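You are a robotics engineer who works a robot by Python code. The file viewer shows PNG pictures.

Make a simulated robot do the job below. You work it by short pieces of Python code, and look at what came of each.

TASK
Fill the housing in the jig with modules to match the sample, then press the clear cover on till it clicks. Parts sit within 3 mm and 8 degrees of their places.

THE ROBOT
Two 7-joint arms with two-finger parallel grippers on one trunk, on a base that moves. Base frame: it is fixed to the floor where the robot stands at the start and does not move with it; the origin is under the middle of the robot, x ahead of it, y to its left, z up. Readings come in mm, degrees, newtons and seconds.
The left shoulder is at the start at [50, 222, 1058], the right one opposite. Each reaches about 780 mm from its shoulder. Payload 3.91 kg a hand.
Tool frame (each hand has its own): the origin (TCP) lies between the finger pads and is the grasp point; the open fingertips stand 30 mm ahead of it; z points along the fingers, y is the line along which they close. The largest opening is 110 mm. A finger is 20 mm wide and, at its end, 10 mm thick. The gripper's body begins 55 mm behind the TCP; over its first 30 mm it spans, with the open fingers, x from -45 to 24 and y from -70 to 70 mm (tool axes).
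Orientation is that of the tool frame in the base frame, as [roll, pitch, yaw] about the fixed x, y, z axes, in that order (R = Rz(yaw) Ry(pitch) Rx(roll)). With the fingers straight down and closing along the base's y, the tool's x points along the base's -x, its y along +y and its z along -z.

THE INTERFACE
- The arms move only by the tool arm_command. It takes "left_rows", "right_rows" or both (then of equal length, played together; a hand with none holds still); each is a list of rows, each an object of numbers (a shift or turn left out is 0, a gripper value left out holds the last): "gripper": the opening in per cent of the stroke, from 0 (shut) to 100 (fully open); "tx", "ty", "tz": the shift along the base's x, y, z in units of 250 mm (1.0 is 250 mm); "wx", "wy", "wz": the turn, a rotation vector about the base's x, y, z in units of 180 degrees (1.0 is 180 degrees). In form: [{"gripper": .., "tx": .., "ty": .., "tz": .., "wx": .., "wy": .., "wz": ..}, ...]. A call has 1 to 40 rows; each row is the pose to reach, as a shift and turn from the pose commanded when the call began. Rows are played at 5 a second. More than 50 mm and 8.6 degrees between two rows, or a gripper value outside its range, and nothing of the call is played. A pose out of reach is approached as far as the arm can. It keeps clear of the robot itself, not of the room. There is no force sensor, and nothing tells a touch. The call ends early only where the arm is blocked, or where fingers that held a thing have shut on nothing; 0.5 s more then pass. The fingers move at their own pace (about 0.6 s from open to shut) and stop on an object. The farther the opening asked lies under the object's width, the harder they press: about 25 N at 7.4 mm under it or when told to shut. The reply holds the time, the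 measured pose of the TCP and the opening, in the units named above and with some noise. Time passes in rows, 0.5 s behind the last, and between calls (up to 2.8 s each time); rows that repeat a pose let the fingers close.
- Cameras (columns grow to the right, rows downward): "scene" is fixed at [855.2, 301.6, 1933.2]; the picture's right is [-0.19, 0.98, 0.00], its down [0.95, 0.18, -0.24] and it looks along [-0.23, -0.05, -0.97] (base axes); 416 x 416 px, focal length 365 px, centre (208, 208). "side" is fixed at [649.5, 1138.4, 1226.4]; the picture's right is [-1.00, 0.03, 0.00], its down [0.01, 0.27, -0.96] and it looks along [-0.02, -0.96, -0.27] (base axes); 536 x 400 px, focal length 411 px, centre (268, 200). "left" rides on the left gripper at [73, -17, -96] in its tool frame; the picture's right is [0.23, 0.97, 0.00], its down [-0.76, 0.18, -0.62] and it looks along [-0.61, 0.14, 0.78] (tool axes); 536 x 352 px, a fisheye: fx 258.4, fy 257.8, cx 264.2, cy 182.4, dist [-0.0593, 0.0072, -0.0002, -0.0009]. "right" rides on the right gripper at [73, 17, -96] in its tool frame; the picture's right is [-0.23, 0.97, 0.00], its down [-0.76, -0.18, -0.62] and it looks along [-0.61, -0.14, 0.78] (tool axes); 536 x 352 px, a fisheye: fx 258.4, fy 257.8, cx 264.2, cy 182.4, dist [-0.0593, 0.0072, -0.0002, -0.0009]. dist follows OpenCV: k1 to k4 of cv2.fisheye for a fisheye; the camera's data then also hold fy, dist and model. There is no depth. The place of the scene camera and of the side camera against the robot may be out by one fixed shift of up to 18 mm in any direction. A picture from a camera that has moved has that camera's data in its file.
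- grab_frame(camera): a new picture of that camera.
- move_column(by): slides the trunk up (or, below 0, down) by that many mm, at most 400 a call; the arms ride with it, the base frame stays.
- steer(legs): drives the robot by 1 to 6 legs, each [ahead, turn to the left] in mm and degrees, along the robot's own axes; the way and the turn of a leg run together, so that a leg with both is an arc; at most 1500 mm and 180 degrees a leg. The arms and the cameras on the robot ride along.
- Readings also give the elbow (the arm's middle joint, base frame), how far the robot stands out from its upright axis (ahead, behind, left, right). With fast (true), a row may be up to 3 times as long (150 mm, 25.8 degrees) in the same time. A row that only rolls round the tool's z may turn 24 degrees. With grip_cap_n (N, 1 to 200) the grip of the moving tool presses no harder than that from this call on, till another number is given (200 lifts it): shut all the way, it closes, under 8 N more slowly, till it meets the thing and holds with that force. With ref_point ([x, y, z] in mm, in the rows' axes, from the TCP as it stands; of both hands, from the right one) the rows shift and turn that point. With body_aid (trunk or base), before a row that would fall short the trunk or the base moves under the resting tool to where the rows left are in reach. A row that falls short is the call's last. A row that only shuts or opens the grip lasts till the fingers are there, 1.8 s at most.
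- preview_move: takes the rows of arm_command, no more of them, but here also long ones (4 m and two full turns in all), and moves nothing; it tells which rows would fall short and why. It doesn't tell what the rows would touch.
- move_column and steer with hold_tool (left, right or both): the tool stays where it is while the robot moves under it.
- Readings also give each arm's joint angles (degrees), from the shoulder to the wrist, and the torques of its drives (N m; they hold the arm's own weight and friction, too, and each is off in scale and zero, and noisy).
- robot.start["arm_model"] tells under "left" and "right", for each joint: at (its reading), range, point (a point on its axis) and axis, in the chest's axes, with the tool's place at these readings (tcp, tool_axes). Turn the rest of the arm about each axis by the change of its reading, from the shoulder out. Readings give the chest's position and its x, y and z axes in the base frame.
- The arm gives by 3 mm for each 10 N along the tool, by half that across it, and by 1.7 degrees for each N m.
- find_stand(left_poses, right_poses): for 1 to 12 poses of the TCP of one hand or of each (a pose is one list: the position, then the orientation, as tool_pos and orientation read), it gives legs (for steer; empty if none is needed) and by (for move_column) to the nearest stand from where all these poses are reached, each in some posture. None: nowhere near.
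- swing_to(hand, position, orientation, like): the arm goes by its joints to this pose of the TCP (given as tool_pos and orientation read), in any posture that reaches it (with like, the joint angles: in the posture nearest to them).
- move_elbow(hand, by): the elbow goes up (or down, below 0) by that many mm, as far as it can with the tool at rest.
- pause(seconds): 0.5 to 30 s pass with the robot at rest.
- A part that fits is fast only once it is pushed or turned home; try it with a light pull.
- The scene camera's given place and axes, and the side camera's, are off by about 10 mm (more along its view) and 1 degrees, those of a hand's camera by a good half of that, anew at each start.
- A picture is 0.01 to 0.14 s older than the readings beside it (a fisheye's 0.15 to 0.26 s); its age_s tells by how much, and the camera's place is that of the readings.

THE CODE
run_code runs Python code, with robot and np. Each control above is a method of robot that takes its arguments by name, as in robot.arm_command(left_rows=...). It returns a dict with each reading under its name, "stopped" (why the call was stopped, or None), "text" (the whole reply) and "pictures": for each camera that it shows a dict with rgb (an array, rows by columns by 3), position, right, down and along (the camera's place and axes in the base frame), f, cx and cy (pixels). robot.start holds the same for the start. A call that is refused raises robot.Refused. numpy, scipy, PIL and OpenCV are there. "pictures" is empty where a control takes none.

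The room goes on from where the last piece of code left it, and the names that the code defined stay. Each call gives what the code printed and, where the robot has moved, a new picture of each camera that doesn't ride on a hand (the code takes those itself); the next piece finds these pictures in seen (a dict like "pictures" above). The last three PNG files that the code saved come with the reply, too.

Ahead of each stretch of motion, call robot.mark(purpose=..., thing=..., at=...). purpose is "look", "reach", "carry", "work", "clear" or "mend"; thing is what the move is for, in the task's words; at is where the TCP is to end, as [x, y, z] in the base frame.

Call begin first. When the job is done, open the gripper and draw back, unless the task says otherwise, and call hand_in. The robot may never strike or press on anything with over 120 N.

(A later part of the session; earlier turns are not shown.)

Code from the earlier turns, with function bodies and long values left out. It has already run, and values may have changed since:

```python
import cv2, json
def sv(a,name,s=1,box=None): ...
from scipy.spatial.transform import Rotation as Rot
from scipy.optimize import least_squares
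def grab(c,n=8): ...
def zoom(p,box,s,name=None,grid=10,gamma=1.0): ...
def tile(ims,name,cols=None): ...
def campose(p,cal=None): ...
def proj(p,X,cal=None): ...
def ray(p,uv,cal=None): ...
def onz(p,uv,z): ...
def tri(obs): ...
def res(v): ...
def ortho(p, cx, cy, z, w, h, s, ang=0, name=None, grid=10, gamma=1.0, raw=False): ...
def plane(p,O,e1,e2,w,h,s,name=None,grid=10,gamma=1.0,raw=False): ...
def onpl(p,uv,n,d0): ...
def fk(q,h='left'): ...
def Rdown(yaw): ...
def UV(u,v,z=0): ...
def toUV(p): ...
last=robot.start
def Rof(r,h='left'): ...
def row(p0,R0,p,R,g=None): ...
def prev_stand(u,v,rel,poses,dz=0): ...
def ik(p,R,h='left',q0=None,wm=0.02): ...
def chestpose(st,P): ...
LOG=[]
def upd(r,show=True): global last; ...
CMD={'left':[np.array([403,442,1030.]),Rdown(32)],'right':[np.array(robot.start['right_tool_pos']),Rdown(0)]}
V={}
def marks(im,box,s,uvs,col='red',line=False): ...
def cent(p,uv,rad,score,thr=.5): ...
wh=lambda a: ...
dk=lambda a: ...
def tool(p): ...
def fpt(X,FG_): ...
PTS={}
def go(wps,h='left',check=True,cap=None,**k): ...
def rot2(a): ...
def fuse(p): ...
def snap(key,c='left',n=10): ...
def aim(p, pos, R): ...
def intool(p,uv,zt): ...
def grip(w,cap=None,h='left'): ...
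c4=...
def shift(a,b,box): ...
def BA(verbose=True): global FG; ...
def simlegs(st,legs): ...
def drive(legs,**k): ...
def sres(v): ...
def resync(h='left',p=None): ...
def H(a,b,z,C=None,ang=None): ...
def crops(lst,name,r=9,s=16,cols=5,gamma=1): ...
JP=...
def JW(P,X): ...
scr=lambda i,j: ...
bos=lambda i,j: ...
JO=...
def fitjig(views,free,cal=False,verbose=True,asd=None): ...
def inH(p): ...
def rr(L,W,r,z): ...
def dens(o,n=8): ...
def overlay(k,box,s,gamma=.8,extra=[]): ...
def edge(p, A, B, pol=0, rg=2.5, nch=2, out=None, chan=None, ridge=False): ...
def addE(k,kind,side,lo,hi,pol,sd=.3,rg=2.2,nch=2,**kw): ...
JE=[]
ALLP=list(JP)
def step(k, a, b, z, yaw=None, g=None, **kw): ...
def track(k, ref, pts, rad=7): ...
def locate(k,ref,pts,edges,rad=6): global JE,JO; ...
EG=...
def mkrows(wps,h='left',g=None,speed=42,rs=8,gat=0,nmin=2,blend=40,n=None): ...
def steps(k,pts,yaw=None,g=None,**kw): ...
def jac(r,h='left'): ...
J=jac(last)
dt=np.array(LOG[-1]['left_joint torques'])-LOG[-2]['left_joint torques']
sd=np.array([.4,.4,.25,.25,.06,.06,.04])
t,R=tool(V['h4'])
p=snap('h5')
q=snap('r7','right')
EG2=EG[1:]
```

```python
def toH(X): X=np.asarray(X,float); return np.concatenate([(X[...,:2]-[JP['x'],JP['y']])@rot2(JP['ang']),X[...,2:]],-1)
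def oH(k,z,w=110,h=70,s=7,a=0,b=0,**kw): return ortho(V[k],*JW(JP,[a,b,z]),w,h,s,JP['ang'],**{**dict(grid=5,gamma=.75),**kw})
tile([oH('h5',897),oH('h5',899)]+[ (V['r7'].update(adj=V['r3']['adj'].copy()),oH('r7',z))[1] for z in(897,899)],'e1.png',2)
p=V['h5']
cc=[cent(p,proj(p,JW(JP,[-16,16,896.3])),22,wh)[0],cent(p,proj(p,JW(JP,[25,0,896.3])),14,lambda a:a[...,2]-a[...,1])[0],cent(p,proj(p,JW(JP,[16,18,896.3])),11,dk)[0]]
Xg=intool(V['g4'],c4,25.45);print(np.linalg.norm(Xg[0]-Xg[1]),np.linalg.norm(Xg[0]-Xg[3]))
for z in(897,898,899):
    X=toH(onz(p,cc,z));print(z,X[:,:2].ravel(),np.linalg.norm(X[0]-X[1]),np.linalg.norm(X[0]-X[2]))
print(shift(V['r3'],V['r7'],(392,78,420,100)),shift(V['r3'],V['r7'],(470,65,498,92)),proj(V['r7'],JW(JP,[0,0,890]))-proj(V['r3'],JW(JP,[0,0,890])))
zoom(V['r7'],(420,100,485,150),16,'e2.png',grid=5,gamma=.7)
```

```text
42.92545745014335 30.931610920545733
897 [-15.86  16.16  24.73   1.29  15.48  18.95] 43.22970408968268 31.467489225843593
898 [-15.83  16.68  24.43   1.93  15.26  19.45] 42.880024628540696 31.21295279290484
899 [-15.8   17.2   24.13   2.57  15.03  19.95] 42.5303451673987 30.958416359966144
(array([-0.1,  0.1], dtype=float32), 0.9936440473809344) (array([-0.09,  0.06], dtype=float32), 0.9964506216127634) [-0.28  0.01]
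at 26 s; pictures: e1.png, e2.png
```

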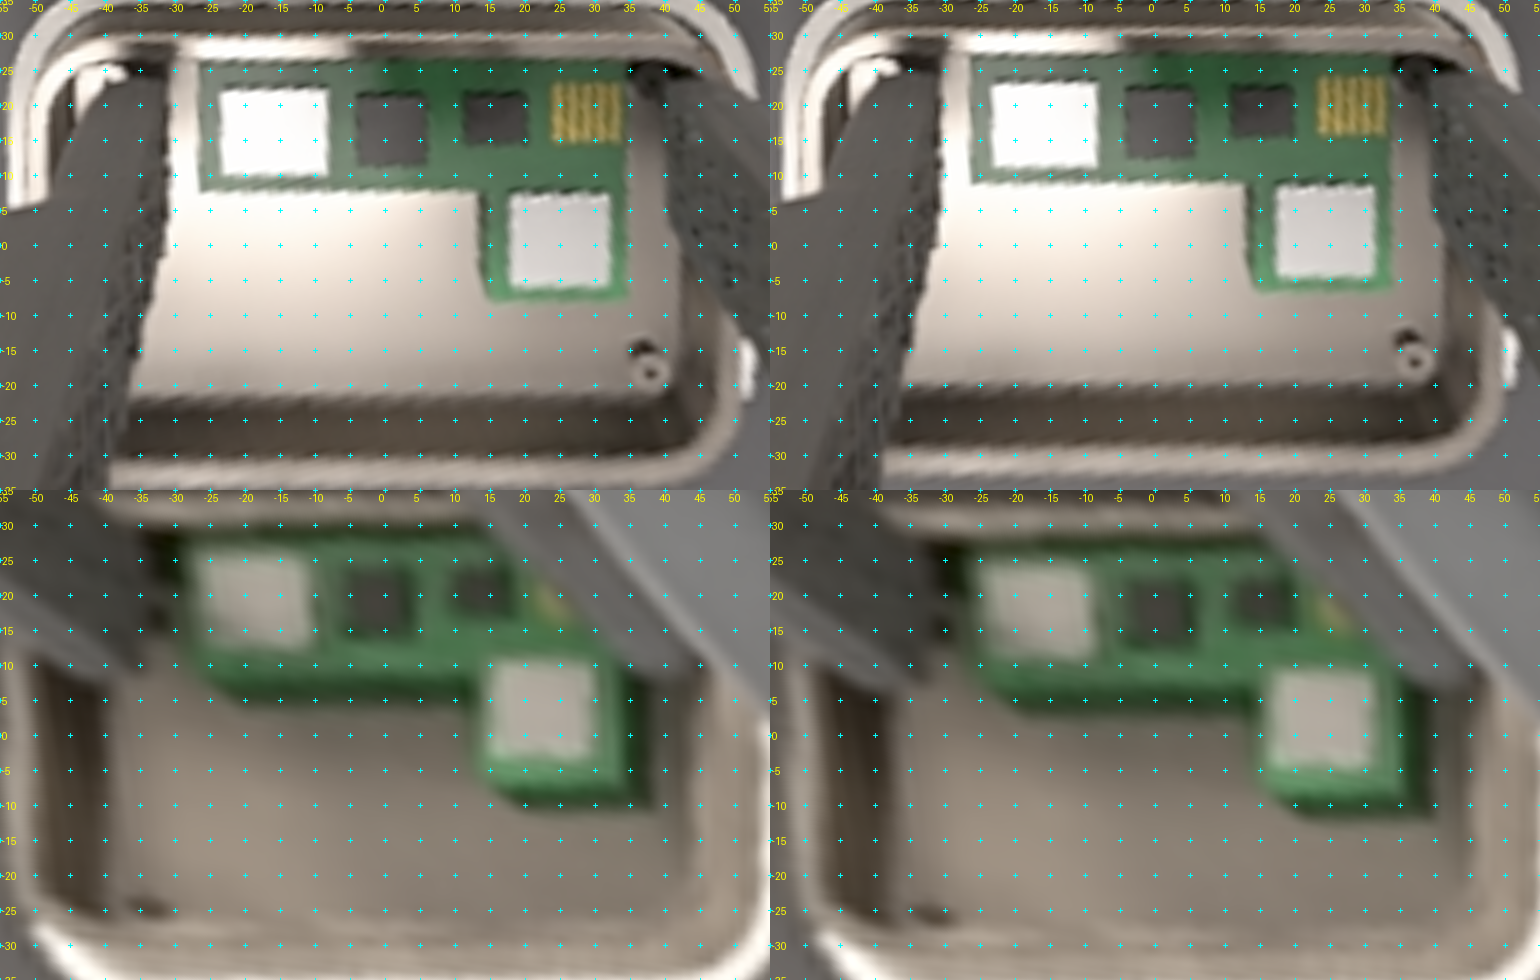

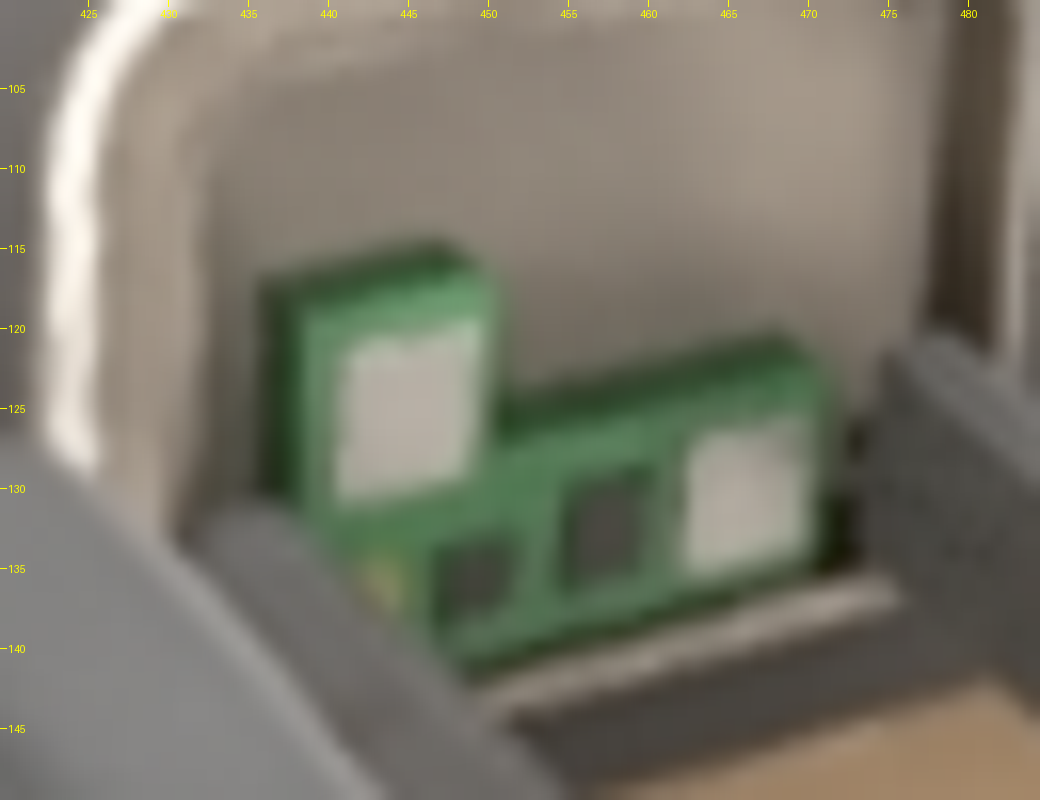

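```python
print(PTS['cam'])
cc=onz(V['L0'],[(256.5,181.5),(268.3,184),(265,194.3),(253.3,191.3)],887.5);print(cc,np.degrees(np.arctan2(*(cc[3]-cc[0])[[1,0]])))
c=CMD['left'][0];R0=CMD['left'][1];cp=PTS['cam']
robot.mark(purpose='reach',thing='white camera module',at=[float(cp[0]),float(cp[1]),914.5])
go([([c[0],c[1],1020],R0),([cp[0],cp[1],1025],Rdown(-135)),([cp[0],cp[1],975],Rdown(-135))],g=40,gat=.3)
p=snap('w1');
zoom(p,(0,0,536,352),2,'a.png',grid=50);ortho(p,cp[0],cp[1],887.3,40,40,20,0,'b.png',grid=5)
```

```text
[608.24 402.93 887.98]
[[595.57 391.16 887.5 ]
 [596.28 411.54 887.5 ]
 [620.09 411.48 887.5 ]
 [618.02 390.33 887.5 ]] -2.095549675387599
{'stopped': None, 't': 29.6, 'left_tool_pos': [608.1, 403.7, 974.6], 'left_orientation': [-179.8, 0.1, 45.0], 'left_width': 39.9, 'left_joint angles': [106.5, 71.0, -86.1, 121.2, 105.0, -103.9, -84.3], 'left_joint torques': [8.61, -3.14, 4.7, -1.13, 0.09, -0.22, -0.04], 'robot x, y, heading': [270.2, 101.7, 1.5], 'chest position': [270.9, 104.5, 1058.2]}
w1 cam [607.22 402.44 975.35] read [608.1 403.7 974.6] cmd [608.24 402.93 975.  ]
at 30 s; pictures: scene, side, a.png, b.png
```

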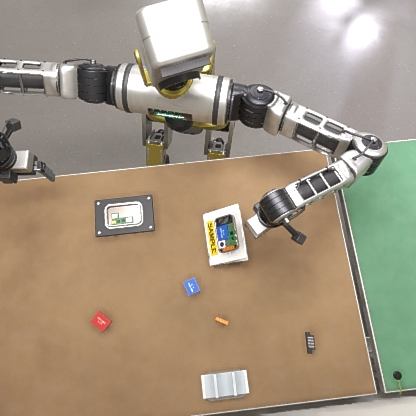

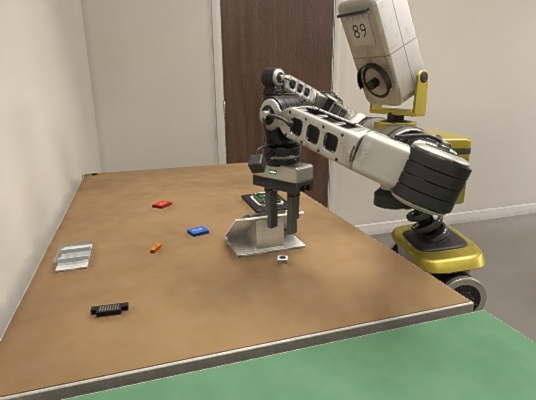

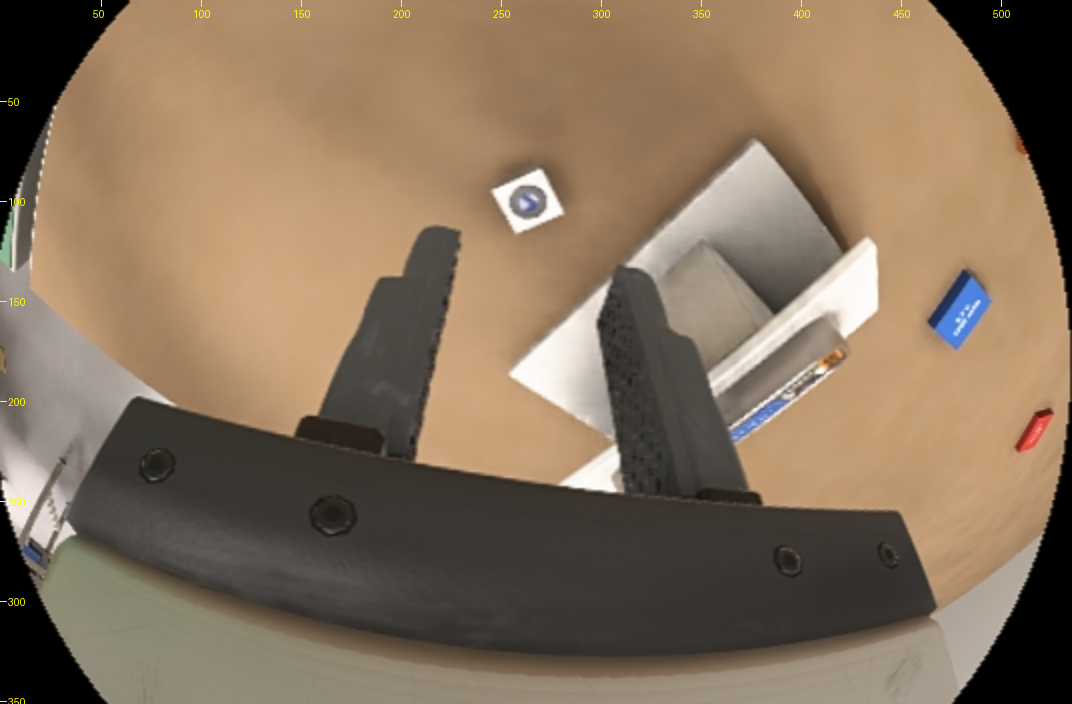

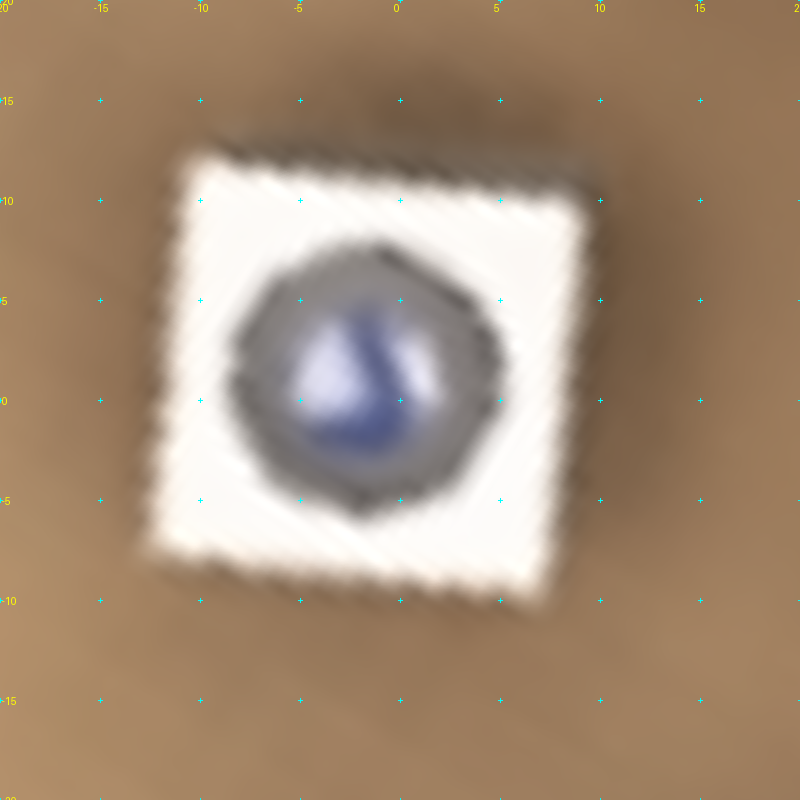

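```python
def fitrect(p,c,ang,L,W,z,chan=None,pol=-1,rg=2,sides=(0,1,2,3),m=2,fix=False,show=True):
    x=np.array([c[0],c[1],ang,L,W],float)
    for it in range(3):
        E=[]
        for s in sides:
            n=np.array([(1,0),(0,1),(-1,0),(0,-1)][s],float);tg=np.array([-n[1],n[0]]);hn,ht=(x[3]/2,x[4]/2) if s%2==0 else (x[4]/2,x[3]/2)
            R=rot2(x[2]);A=np.r_[x[:2]+R@(n*hn-tg*(ht-m)),z];B=np.r_[x[:2]+R@(n*hn+tg*(ht-m)),z]
            ch=chan[s] if isinstance(chan,dict) else chan;pl=pol[s] if isinstance(pol,(list,dict)) else pol
            E.append((n,s,onz(p,edge(p,A,B,pl,rg,3,np.r_[R@n,0],chan=ch),z)[:,:2]))
        f=lambda v:np.concatenate([((P-v[:2])@rot2(v[2]))@n-v[3+s%2]/2 for n,s,P in E]+[(v[3:]-[L,W])*(10 if fix else .01)])
        so=least_squares(f,x);x=so.x
    if show: print('rect',x,'rms',np.sqrt(np.mean(so.fun**2)).round(2))
    return x
x=fitrect(V['w1'],cp[:2]+[-1.6,1],-6.5,20,20,887.3,chan=[0,0,1])
go([aim(V['w1'],[x[0],x[1],930],Rdown(x[2]-90))],g=30,gat=.3,speed=25)
p=snap('w2');V['sw2']=grab('side',4)
x2=fitrect(p,x[:2],x[2],20,20,887.3,chan=[0,0,1],rg=3)
tile([zoom(p,(200,80,340,190),6),zoom(V['sw2'],(220,180,340,280),7)],'a.png')
```

```text
rect [606.6  403.98  -5.8   19.8   19.66] rms 0.02
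{'stopped': None, 't': 31.7, 'left_tool_pos': [608.9, 403.8, 930.4], 'left_orientation': [-179.7, -0.1, 84.2], 'left_width': 30.8, 'left_joint angles': [104.9, 73.1, -92.9, 124.0, 100.2, -97.3, -45.9], 'left_joint torques': [7.2, -2.83, 4.52, -0.62, -0.02, -0.14, -0.08], 'robot x, y, heading': [270.2, 101.7, 1.5], 'chest position': [270.4, 103.2, 1056.9]}
w2 cam [606.94 402.39 932.49] read [608.9 403.8 930.4] cmd [607.18 403.84 930.03]
rect [608.29 401.95  -6.02  20.07  19.7 ] rms 0.04
at 32 s; pictures: scene, side, a.png
```

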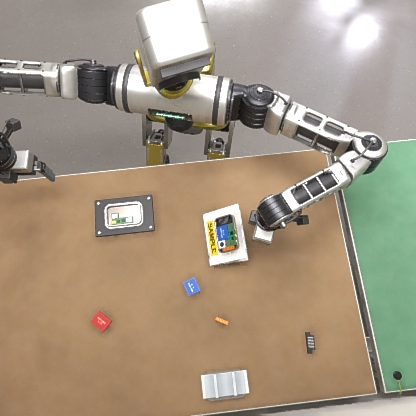

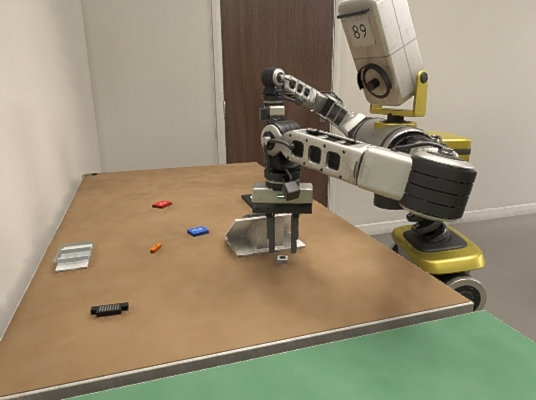

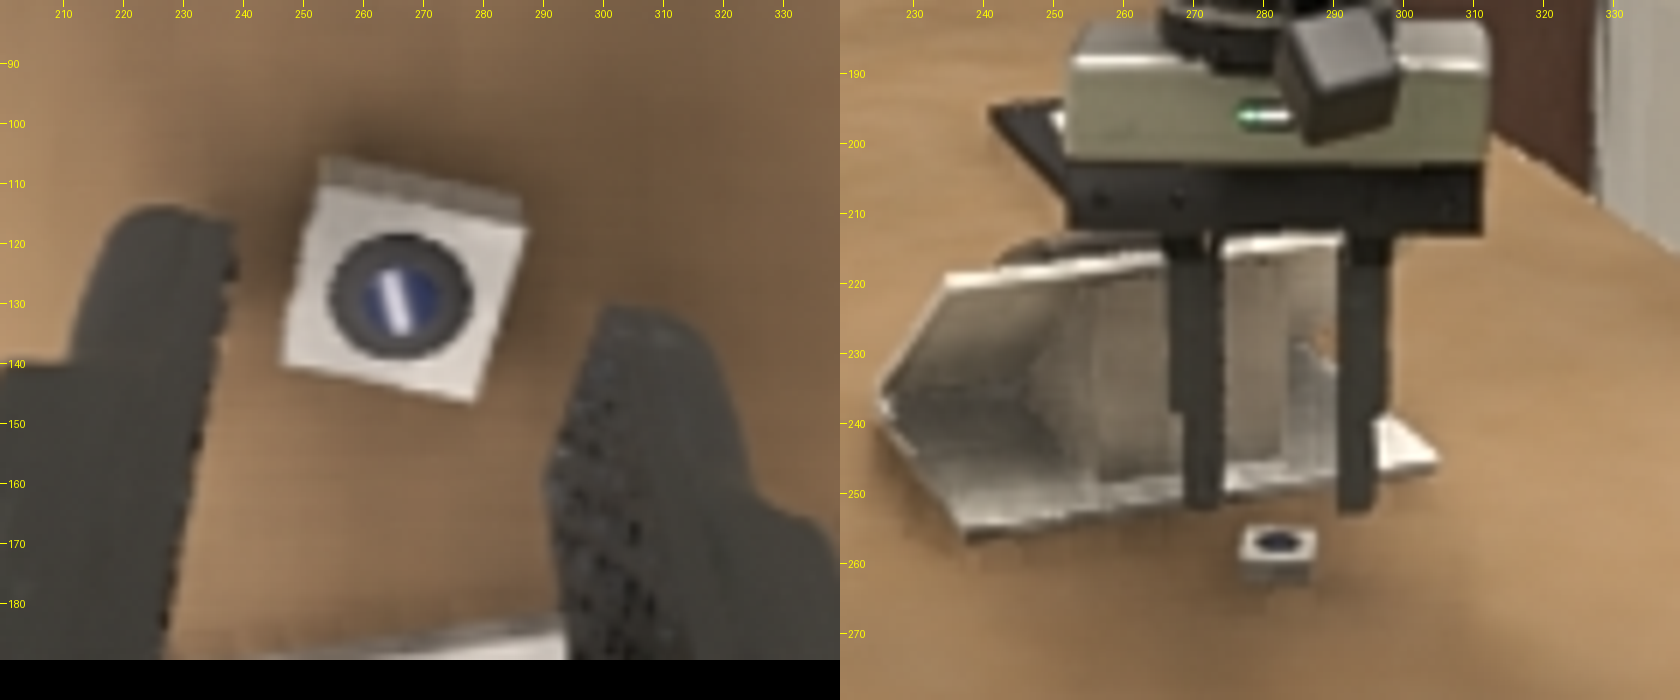

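```python
p=V['w2'];t,R=tool(p)
a=onpl(V['side'],(282,252.3),[0,1,0],t[1]+10);b=onpl(V['side'],(282,259.2),[0,1,0],x2[1]+10);print(a[2]-b[2],t[2]-30-887.2)
tg=aim(p,[x2[0],x2[1],914.1],Rdown(x2[2]-90));print(tg[0])
go([tg],speed=12)
grip(0,cap=6)
p=snap('w3');V['sw3']=grab('side',4)
t,R=tool(p)
x3=fitrect(p,t[:2],x2[2],20,20,t[2]-26.8,chan=[0,0,1],rg=3);print(R.T@(np.r_[x3[:2],t[2]]-t))
tile([zoom(p,(215,100,325,190),8),zoom(V['sw3'],(255,225,310,275),14,grid=5)],'a.png')
```

```text
15.018024223652901 14.2445631375316
[607.55 402.7  912.68]
{'stopped': None, 't': 33.0, 'left_tool_pos': [607.6, 403.6, 913.7], 'left_orientation': [-179.7, -0.1, 84.2], 'left_width': 30.8, 'left_joint angles': [102.6, 73.2, -94.0, 124.7, 97.7, -94.9, -45.8], 'left_joint torques': [8.07, -1.63, 4.57, 0.05, 0.07, -0.2, -0.07], 'robot x, y, heading': [270.2, 101.7, 1.5], 'chest position': [270.3, 103.2, 1056.9]}
{'stopped': None, 't': 34.2, 'left_tool_pos': [607.6, 403.6, 913.8], 'left_orientation': [-179.7, -0.1, 84.2], 'left_width': 19.2, 'left_joint angles': [102.6, 73.3, -94.0, 124.7, 97.7, -94.9, -45.8], 'left_joint torques': [7.8, -1.93, 4.52, 0.06, 0.01, -0.17, -0.08], 'robot x, y, heading': [270.2, 101.7, 1.5], 'chest position': [270.3, 103.3, 1056.9]}
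w3 cam [607.51 401.1  913.75] read [607.6 403.6 913.8] cmd [607.55 402.7  912.68]
rect [608.07 402.37  -4.84  19.12  20.01] rms 0.2
[ 0.08  0.51 -0.  ]
at 34 s; pictures: scene, side, a.png
```

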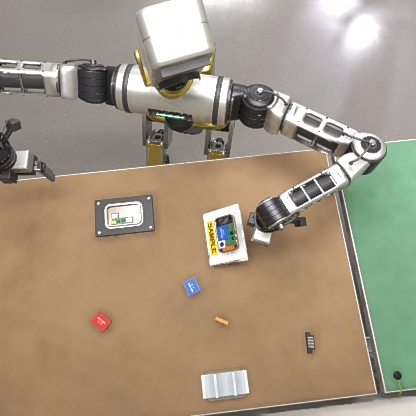

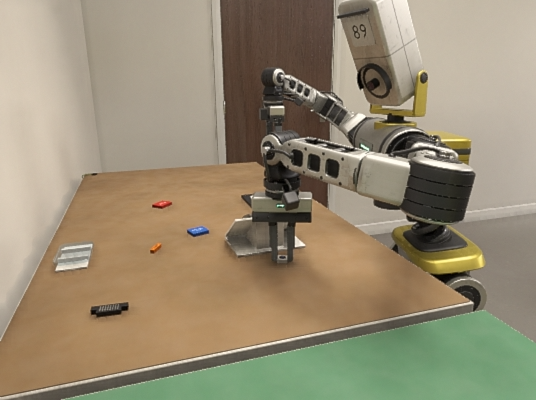

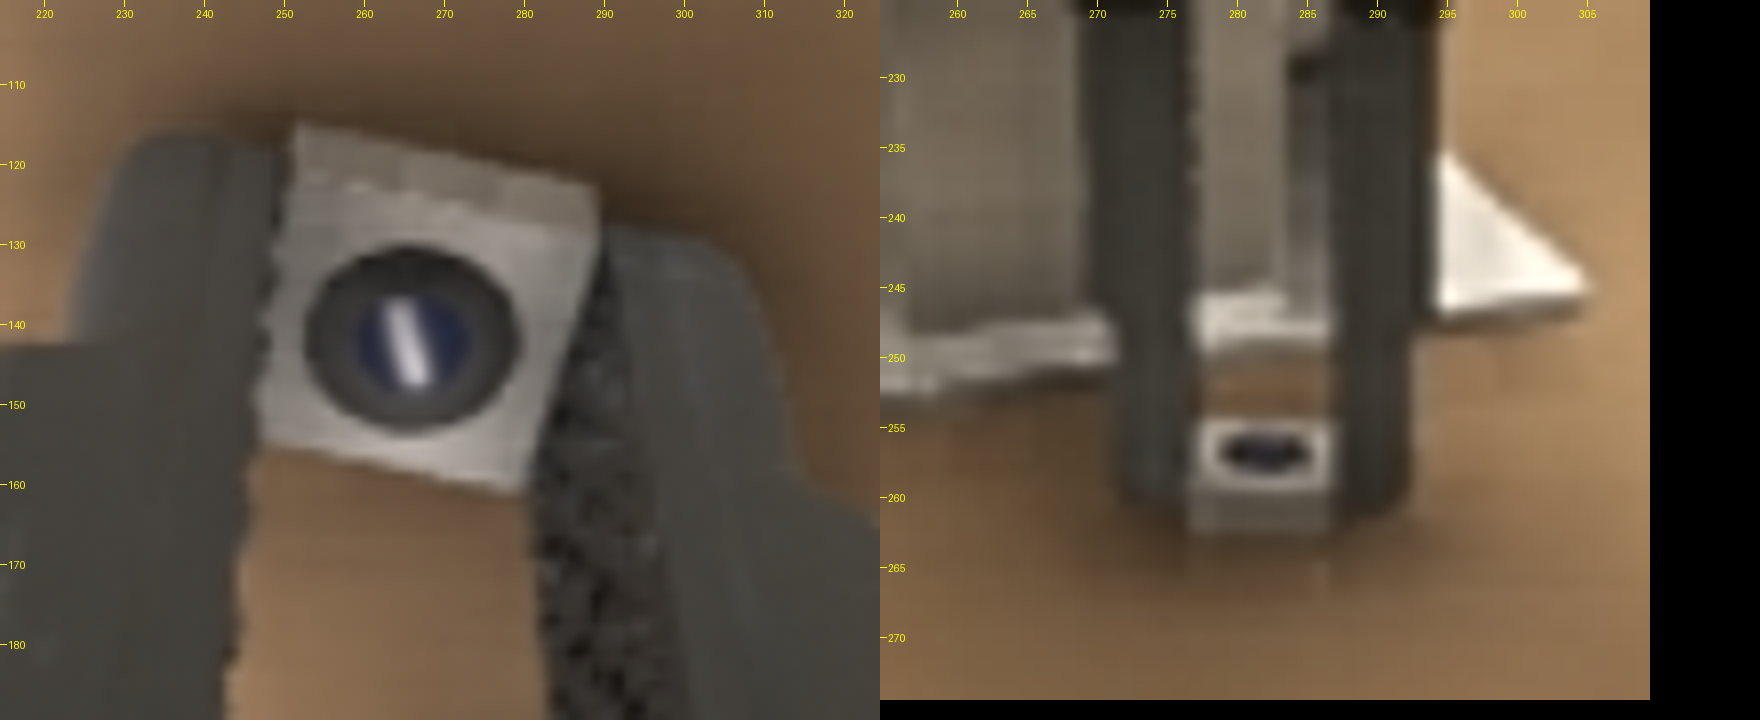

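```python
OFF=tool(V['h3'])[0]-V['h3']['cmd'][0];print(OFF)
tg=JW(JP,[24.1,-17.3,938])-OFF;Rt=Rdown(JP['ang']-90)
c=CMD['left'][0];R0=CMD['left'][1]
robot.mark(purpose='carry',thing='white camera module',at=[float(tg[0]),float(tg[1]),931])
go([([c[0],c[1],1030],R0),([tg[0],tg[1],1015],Rt),(tg,Rt)],blend=35)
p=snap('w4');q=snap('r8','right')
locate('w4','h3',[(scr(-1,1),.3),(scr(1,1),.3)],[('out','+b',-30,35,-1),('plate','-a',-30,50,1),('plate','+a',-30,50,1),('out','-b',-36,-12,-1),('in','-b',-36,-12,1),('plate','-b',-80,-30,1)])
overlay('w4',(70,0,390,190),5).save('a.png');oH('w4',899,s=10).save('b.png')
```

```text
[ 1.19 -0.54  1.5 ]
{'stopped': None, 't': 38.1, 'left_tool_pos': [625.2, -20.4, 937.9], 'left_orientation': [-180.0, 0.3, 17.0], 'left_width': 19.1, 'left_joint angles': [101.7, -9.4, -88.6, 80.8, 101.7, -91.3, -74.2], 'left_joint torques': [11.72, 1.78, 4.82, -0.3, -0.02, -0.11, -0.05], 'robot x, y, heading': [270.2, 101.6, 1.5], 'chest position': [271.7, 104.3, 1057.5]}
w4 cam [623.71 -19.93 938.24] read [625.2 -20.4 937.9] cmd [625.16 -20.71 936.5 ]
r8 cam [ 610.98 -226.81 1041.2 ] read [ 609.8 -226.1 1040.9] cmd [ 610.31 -226.17 1040.91]
track [-1.05 -0.45  0.  ] 0.87
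track [-0.3 -0.4  0. ] 0.94
 rms 0.62
w4 [ 1.65  0.19  0.14 -0.01  0.01  0.12] (0.0,0.1) (-0.2,0.3)
     out+b[-0.3  0.3] plate-a[0.1 0.2] plate+a[-0.3 -0. ] out-b[0. 0.] in-b[0.3 0.3] plate-b[-0.1 -0.2]
w4 (array([ 22.96, -17.15, 938.23]), array([ -0.03,  -0.26, -89.82]))
at 38 s; pictures: scene, side, a.png, b.png
```

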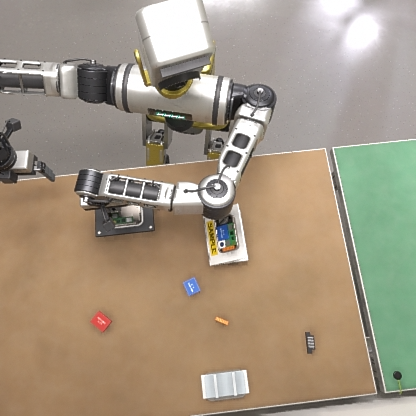

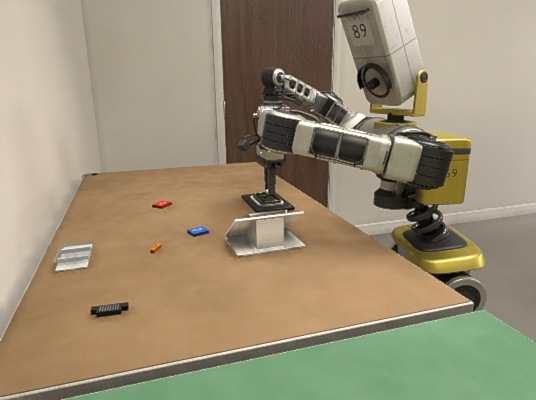

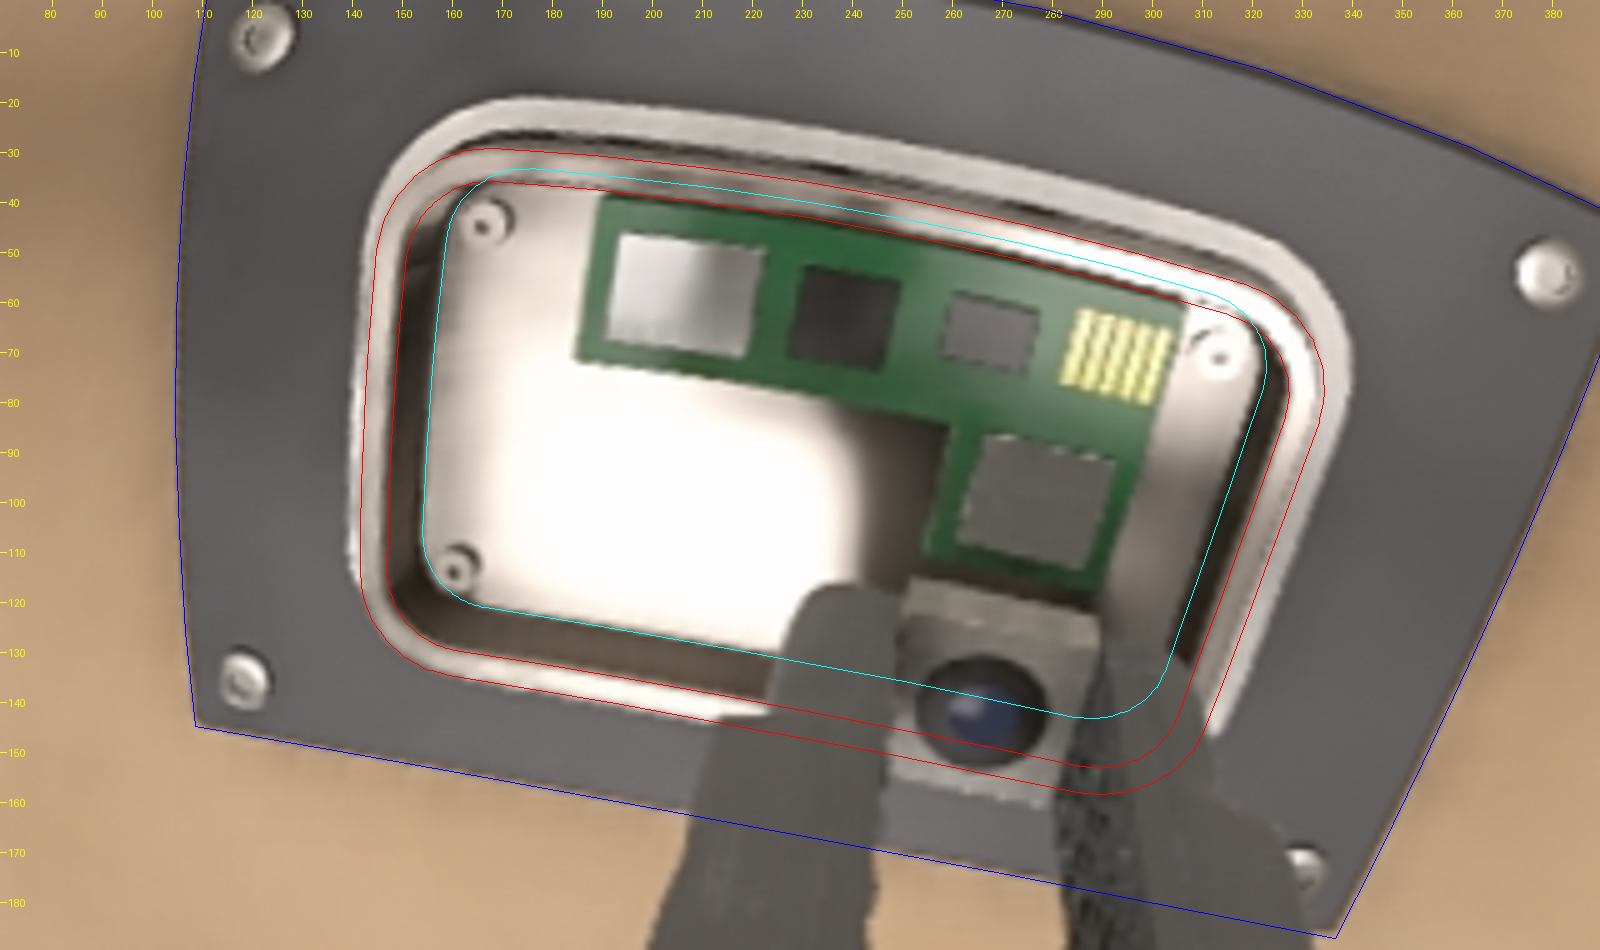

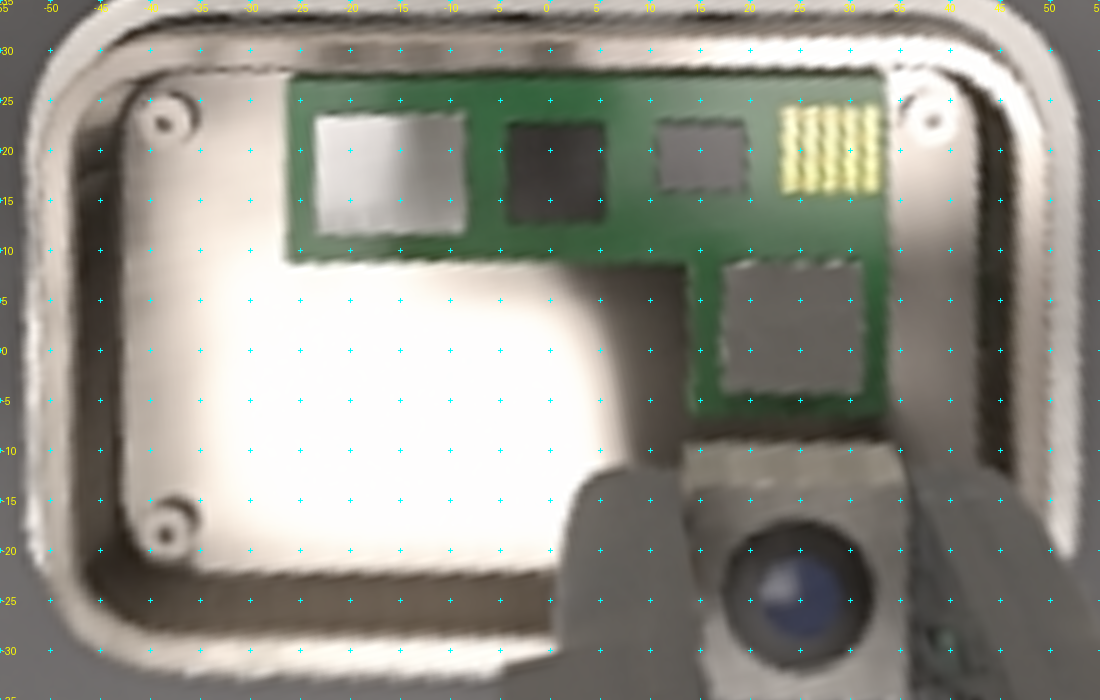

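```python
def hole(k,f):
    p=V[k];uv=proj(p,JW(JP,f(JP)));x0,y0=int(round(uv[0])),int(round(uv[1]));a=p['rgb'][y0-5:y0+6,x0-5:x0+6].mean(2).astype(np.float32)
    A=cv2.GaussianBlur(cv2.resize(a,None,fx=10,fy=10,interpolation=cv2.INTER_CUBIC),(0,0),7)[35:75,35:75];j,i=np.unravel_index(A.argmin(),A.shape)
    return np.array([x0-5+(i+35.5)/10-.5,y0-5+(j+35.5)/10-.5])
for f in(bos(-1,1),bos(1,1),bos(-1,-1)): JO.append(('w4',f,hole('w4',f),.25))
JO.append(('h5',bos(1,-1),hole('h5',bos(1,-1)),.25));JO.append(('h4',bos(1,-1),hole('h4',bos(1,-1)),.25));JO.append(('h4',bos(-1,1),hole('h4',bos(-1,1)),.25))
JO.append(('w4',scr(-1,-1),(118.2,135.4),.5))
for a in [('in','-a',-18,18,1),('in','+a',-8,18,1),('in','+b',5,32,1),('plate','+b',0,80,1,2.)]: addE('w4',*a)
JE=[e for e in JE if not(e[0]=='h2' and e[4] in('in-a','floor-a')) and not(e[0]=='w4' and e[4]=='plate+b')]
fitjig(['h1','h2','c2','r3','h3','h4','h5','w4'],[k for k in ALLP if k not in('x','y')])
print(inH(V['w4']),inH(V['h5']))
ZM=JP['zr']-1.5
def eH(k,A,B,out,pol,chan=None,rg=2.5,nch=3,z=None):
    z=ZM if z is None else z
    return toH(onz(V[k],edge(V[k],JW(JP,[*A,z]),JW(JP,[*B,z]),pol,rg,nch,np.r_[rot2(JP['ang'])@out,0],chan=chan),z))[:,:2]
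GR=[-.6,1,-.4]
print('foot',eH('w4',(16,-6.7),(32,-6.7),(0,-1),-1,GR)[:,1],'inner',eH('w4',(-24,8.8),(12,8.8),(0,-1),-1,GR)[:,1],eH('w4',(-24,8.8),(-2,8.8),(0,-1),1)[:,1],'ends',eH('w4',(-26,11),(-26,25),(-1,0),1)[:,0],eH('w4',(34,-4),(34,18),(1,0),-1,GR)[:,0])
def eT(k,A,B,out,pol,zt,chan=None,rg=2.5,nch=3):
    p=V[k];t,R=tool(p);return intool(p,edge(p,t+R@[*A,zt],t+R@[*B,zt],pol,rg,nch,R@[*out,0],chan=chan),zt)[:,:2]
for k in('w3','w4'): print(k,'near bottom',eT(k,(10,-7),(10,7),(1,0),-1,33.8,[0,0,1])[:,0],'far top',eT(k,(-10,-7),(-10,7),(-1,0),-1,26.5,[0,0,1] if k=='w3' else [1,0,0])[:,0])
```

```text
ang=-73.08(0.23) sa=74.10(0.19) sb=43.96(0.12) zs=889.65(0.48) ba=40.07(0.10) bb=21.51(0.08) zb=893.51(0.45) Li=46.74(0.14) Wi=28.15(0.09) w=3.37(0.09) zr=900.25(0.42) zf=888.91(0.49) Lp=85.11(0.23) Wp=55.00(0.22) zp=887.30(0.52) rms 0.94
h1 [-0.13  0.52 -0.21  0.01 -0.03  0.21] (-0.0,-0.0) (0.0,0.2) (-0.1,-0.2) (-0.9,-0.0)
     in-b[0. 0.] in+b[0.2 0.1] in-a[ 0.  -0.1] plate-b[0.1 0. ] plate+b[0.  0.1]
h2 [0.94 1.21 0.11 0.04 0.07 1.16] (-0.1,-0.1) (-0.1,0.2) (-0.1,0.1) (-0.0,0.1)
     in-b[-0.1 -0. ] out-b[-0.1 -0. ] floor-b[ 0. -0.] out+b[-0.3 -0.3] in+b[0.7 0.6] in+a[-0.4] plate-a[-0.1 -0.1] plate+a[0.1 0.2] plate-b[0.  0.1]
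c2 [ 1.6  -2.24  0.39 -0.08 -0.04 -0.09] (-0.5,0.0) (0.2,-0.0) (0.0,0.0) (-0.0,0.3)
     plate+b[-0.1  0. ] plate+a[0.  0.1] in+b[-0.2 -0.1]
r3 [-1.54 -0.64 -0.09 -0.09 -0.04  0.06] (0.2,0.1) (-0.0,0.1) (-0.3,-0.1)
     mid-a[0.1 0.2] mid+b[0.1 0. ] mid-b[-0.1 -0.2] mid+a[-0.1 -0.2] floor-a[ 0.  -0.1] floor+b[-0. -0.] plate+b[0.2 0.2] plate-a[-0.  -0.1]
h3 [0.83 0.56 0.61 0.02 0.02 0.12] (0.0,-0.2) (0.1,-0.2)
     in-b[-0.1 -0.2] out-b[-0.   0.1] out+b[-0.1 -0.1] plate-a[ 0.1 -0. ] plate+a[-0.1  0.1] plate-b[0.1 0.1]
h4 [ 0.97 -0.14 -0.22  0.01 -0.05  0.07] (-0.0,0.0) (0.3,-0.1) (-1.6,-2.0) (0.2,0.0)
     out-b[-0.3 -0.3] out+b[ 0.1 -0. ] plate-a[-0.1 -0. ] plate+a[-0.2 -0.1] plate-b[-0.1 -0. ]
h5 [ 0.92 -0.18 -0.42  0.04  0.03  0.11] (-0.1,-0.0) (-0.3,0.1) (0.6,0.4)
     out-b[0. 0.] out+b[ 0.4 -0.2] plate-a[-0.1  0. ] plate+a[0.1 0.2] plate-b[0.2 0. ]
w4 [ 1.71 -1.21 -0.13  0.36  0.05  0.07] (-0.4,0.1) (-0.4,-0.2) (0.2,-0.3) (0.0,0.2) (-0.2,0.0) (-0.3,-0.2)
     out+b[-0.2  0.5] plate-a[0.3 0.4] plate+a[-0.2  0.2] out-b[0.2 0.2] in-b[0.2 0.1] plate-b[-0.1 -0.3] in-a[-0.4 -0.4] in+a[-0.6  0.1] in+b[-0.5 -0.5]
(array([ 23.64, -17.41, 937.77]), array([ -0.39,  -0.19, -89.9 ])) (array([  4.03,  15.95, 931.77]), array([  0.18,  -0.18, -89.75]))
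foot [-6.76 -6.76 -6.76] inner [8.52 8.69 8.58] [8.46 8.58 8.52] ends [-25.95 -25.89 -25.89] [34.22 34.32 34.21]
w3 near bottom [10.35 10.29 10.35] far top [-9.68 -9.74 -9.81]
w4 near bottom [10.46 10.29 10.41] far top [ -9.68 -10.    -9.87]
at 38 s; pictures: none, as the robot has not moved
```

```python
JO=[o for o in JO if not(o[0]=='h4' and np.linalg.norm(proj(V['h4'],JW(JP,o[1](JP)))-o[2])>1.5)]
steps('w4',[(24.2,-17.7,935.5),(24.2,-17.7,932.1)],speed=4)
p=snap('w5');q=snap('r9','right')
EW=[('out','+b',-30,35,-1),('plate','-a',-30,50,1),('plate','+a',-30,50,1),('out','-b',-36,-12,-1),('in','-b',-36,-12,1),('plate','-b',-80,-30,1),('in','-a',-18,18,1),('in','+a',-2,18,1)]
PW=[(scr(-1,1),.3),(scr(1,1),.3),(scr(-1,-1),.3),(bos(-1,1),.3),(bos(-1,-1),.3)]
locate('w5','w4',PW,EW,rad=5)
zoom(p,(200,80,340,190),8,'a.png',gamma=.6);zoom(q,(415,85,495,145),10,'b.png',gamma=.7)
```

```text
{'stopped': None, 't': 39.6, 'left_tool_pos': [625.1, -22.5, 932.1], 'left_orientation': [-180.0, 0.3, 17.1], 'left_width': 19.1, 'left_joint angles': [102.0, -9.5, -90.0, 80.7, 102.3, -89.9, -74.3], 'left_joint torques': [10.75, 1.64, 4.36, -0.09, -0.15, -0.01, -0.02], 'robot x, y, heading': [270.2, 101.7, 1.5], 'chest position': [271.7, 104.4, 1057.7]}
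w5 cam [625.31 -20.78 932.52] read [625.1 -22.5 932.1] cmd [625.05 -21.34 930.83]
r9 cam [ 610.87 -226.81 1041.19] read [ 609.7 -226.1 1040.9] cmd [ 610.31 -226.17 1040.91]
track [0.15 0.45 0.  ] 0.99
track [0.85 0.6  0.  ] 1.0
track [0.3 0.1 0. ] 0.99
track [0.4  0.45 0.  ] 0.93
track [0.45 0.35 0.  ] 0.94
 rms 0.79
w5 [ 1.18 -0.71 -0.59  0.3   0.1   0.08] (0.1,-0.1) (-0.2,0.1) (-0.1,-0.2) (-0.1,0.0) (-0.1,0.1)
     out+b[-0.2  0.4] plate-a[0.3 0.3] plate+a[-0.   0.3] out-b[-0. -0.] in-b[-0.3  0.2] plate-b[ 0.1 -0.1] in-a[-0.4 -0.5] in+a[-0.3  0. ]
w5 (array([ 24.72, -17.58, 931.64]), array([ -0.34,  -0.22, -89.83]))
at 40 s; pictures: scene, side, a.png, b.png
```

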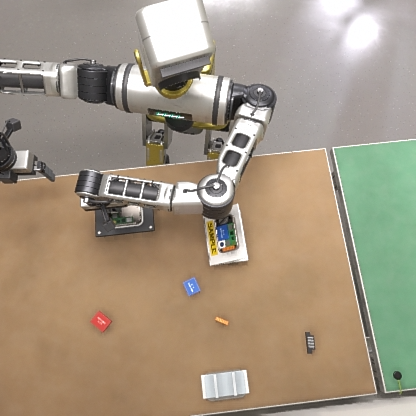

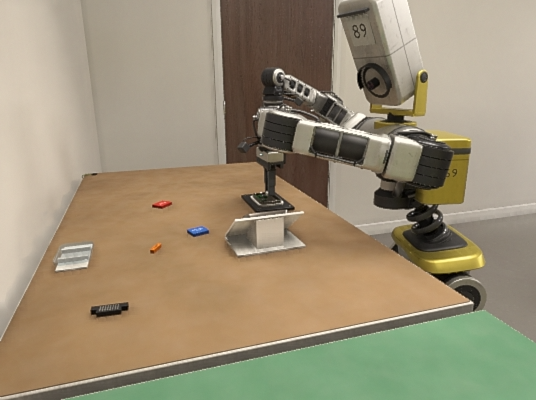

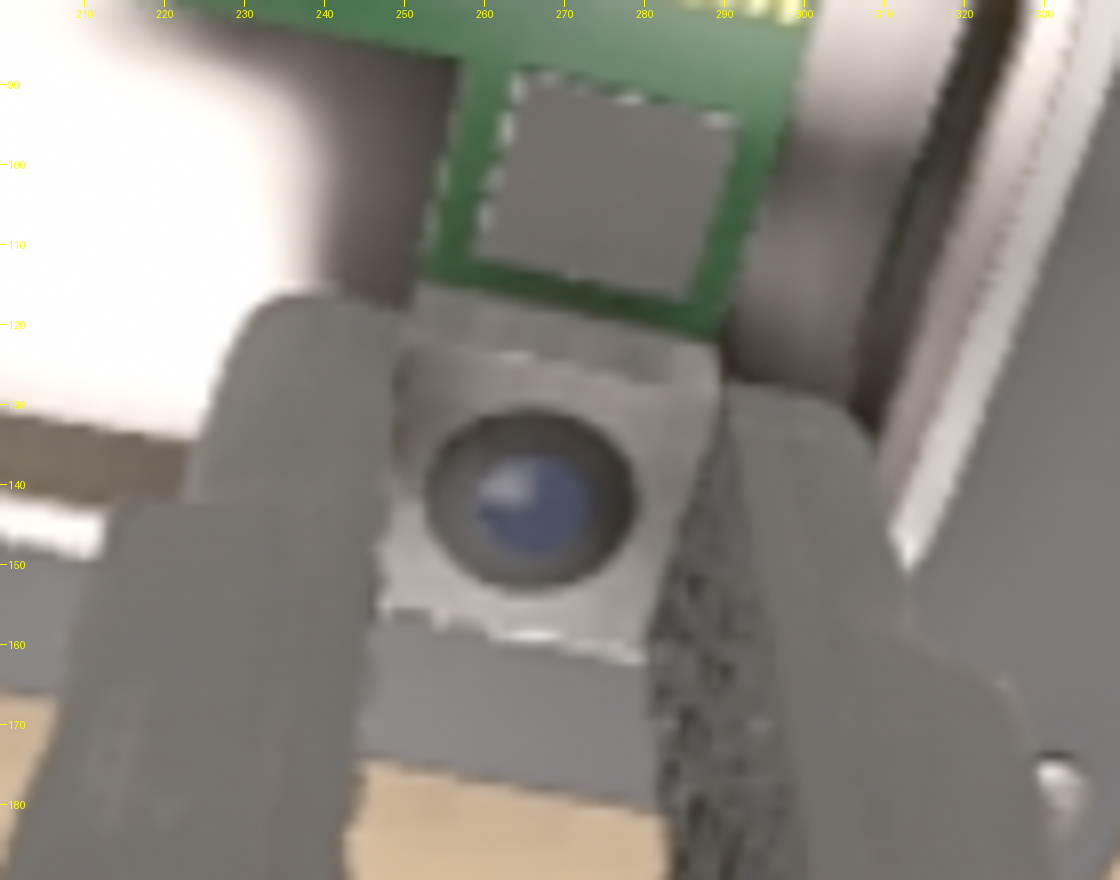

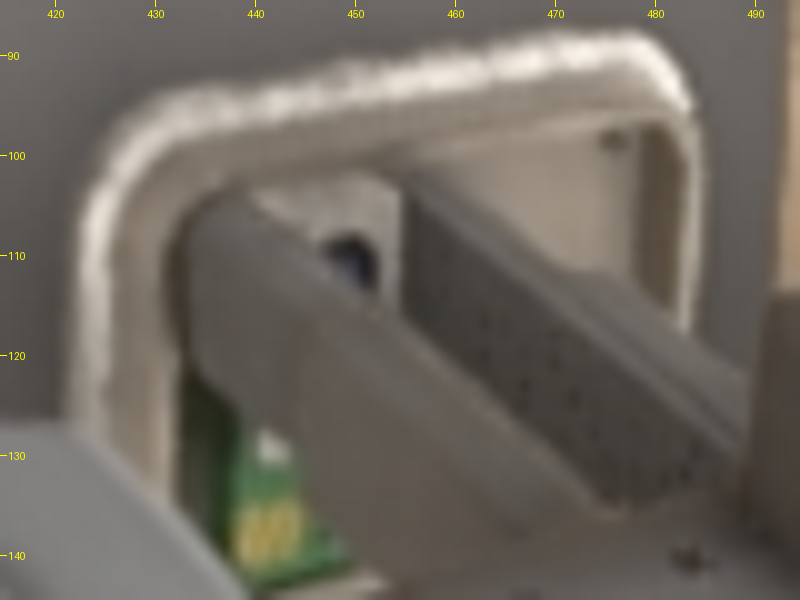

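```python
robot.mark(purpose='clear',thing='white camera module',at=[float(x) for x in CMD['left'][0]+[0,0,60]])
grip(24)
p=snap('w6');q=snap('r10','right');q['adj']=V['r3']['adj'].copy()
locate('w6','w5',PW,EW,rad=5)
tile([oH('w6',899),oH('r10',899)],'a.png')
print(PTS['blue'],PTS['or'],PTS['blk'])
S2=V['scene'];tile([ortho(S2,*PTS[n][:2],887.5,80,80,6,0) for n in('blue','or','blk')]+[ortho(V['side'],*PTS[n][:2],887.8,80,80,6,0) for n in('blue','or','blk')],'b.png',3)
```

```text
{'stopped': None, 't': 40.2, 'left_tool_pos': [625.1, -22.4, 932.2], 'left_orientation': [-180.0, 0.3, 17.1], 'left_width': 24.2, 'left_joint angles': [102.0, -9.5, -90.0, 80.8, 102.3, -89.8, -74.3], 'left_joint torques': [12.13, 1.13, 4.7, -0.55, -0.01, -0.14, -0.08], 'robot x, y, heading': [270.2, 101.7, 1.5], 'chest position': [271.7, 104.4, 1057.7]}
w6 cam [625.25 -20.69 932.64] read [625.1 -22.4 932.2] cmd [625.05 -21.34 930.83]
r10 cam [ 610.87 -226.81 1041.19] read [ 609.7 -226.1 1040.9] cmd [ 610.31 -226.17 1040.91]
track [-0.2 -0.   0. ] 1.0
track [-0.05 -0.05  0.  ] 1.0
track [-0.2  -0.15  0.  ] 1.0
track [ 0.  -0.1  0. ] 0.97
track [ 0.   -0.15  0.  ] 0.98
 rms 0.70
w6 [ 1.12 -0.17 -0.72  0.12  0.07  0.14] (0.1,-0.1) (0.2,0.2) (0.0,0.1) (0.0,-0.1) (-0.0,-0.0)
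     out+b[-0.2  0.4] plate-a[0.3 0.3] plate+a[-0.1  0.2] out-b[-0.1 -0.2] in-b[-0.2  0.3] plate-b[ 0.  -0.1] in-a[-0.3 -0.5] in+a[0.2 0.2]
w6 (array([ 24.46, -17.51, 931.7 ]), array([ -0.15,  -0.25, -89.76]))
[798.27 239.49 887.51] [872.72 338.17 887.48] [884.06 580.96 887.89]
at 40 s; pictures: scene, side, a.png, b.png
```

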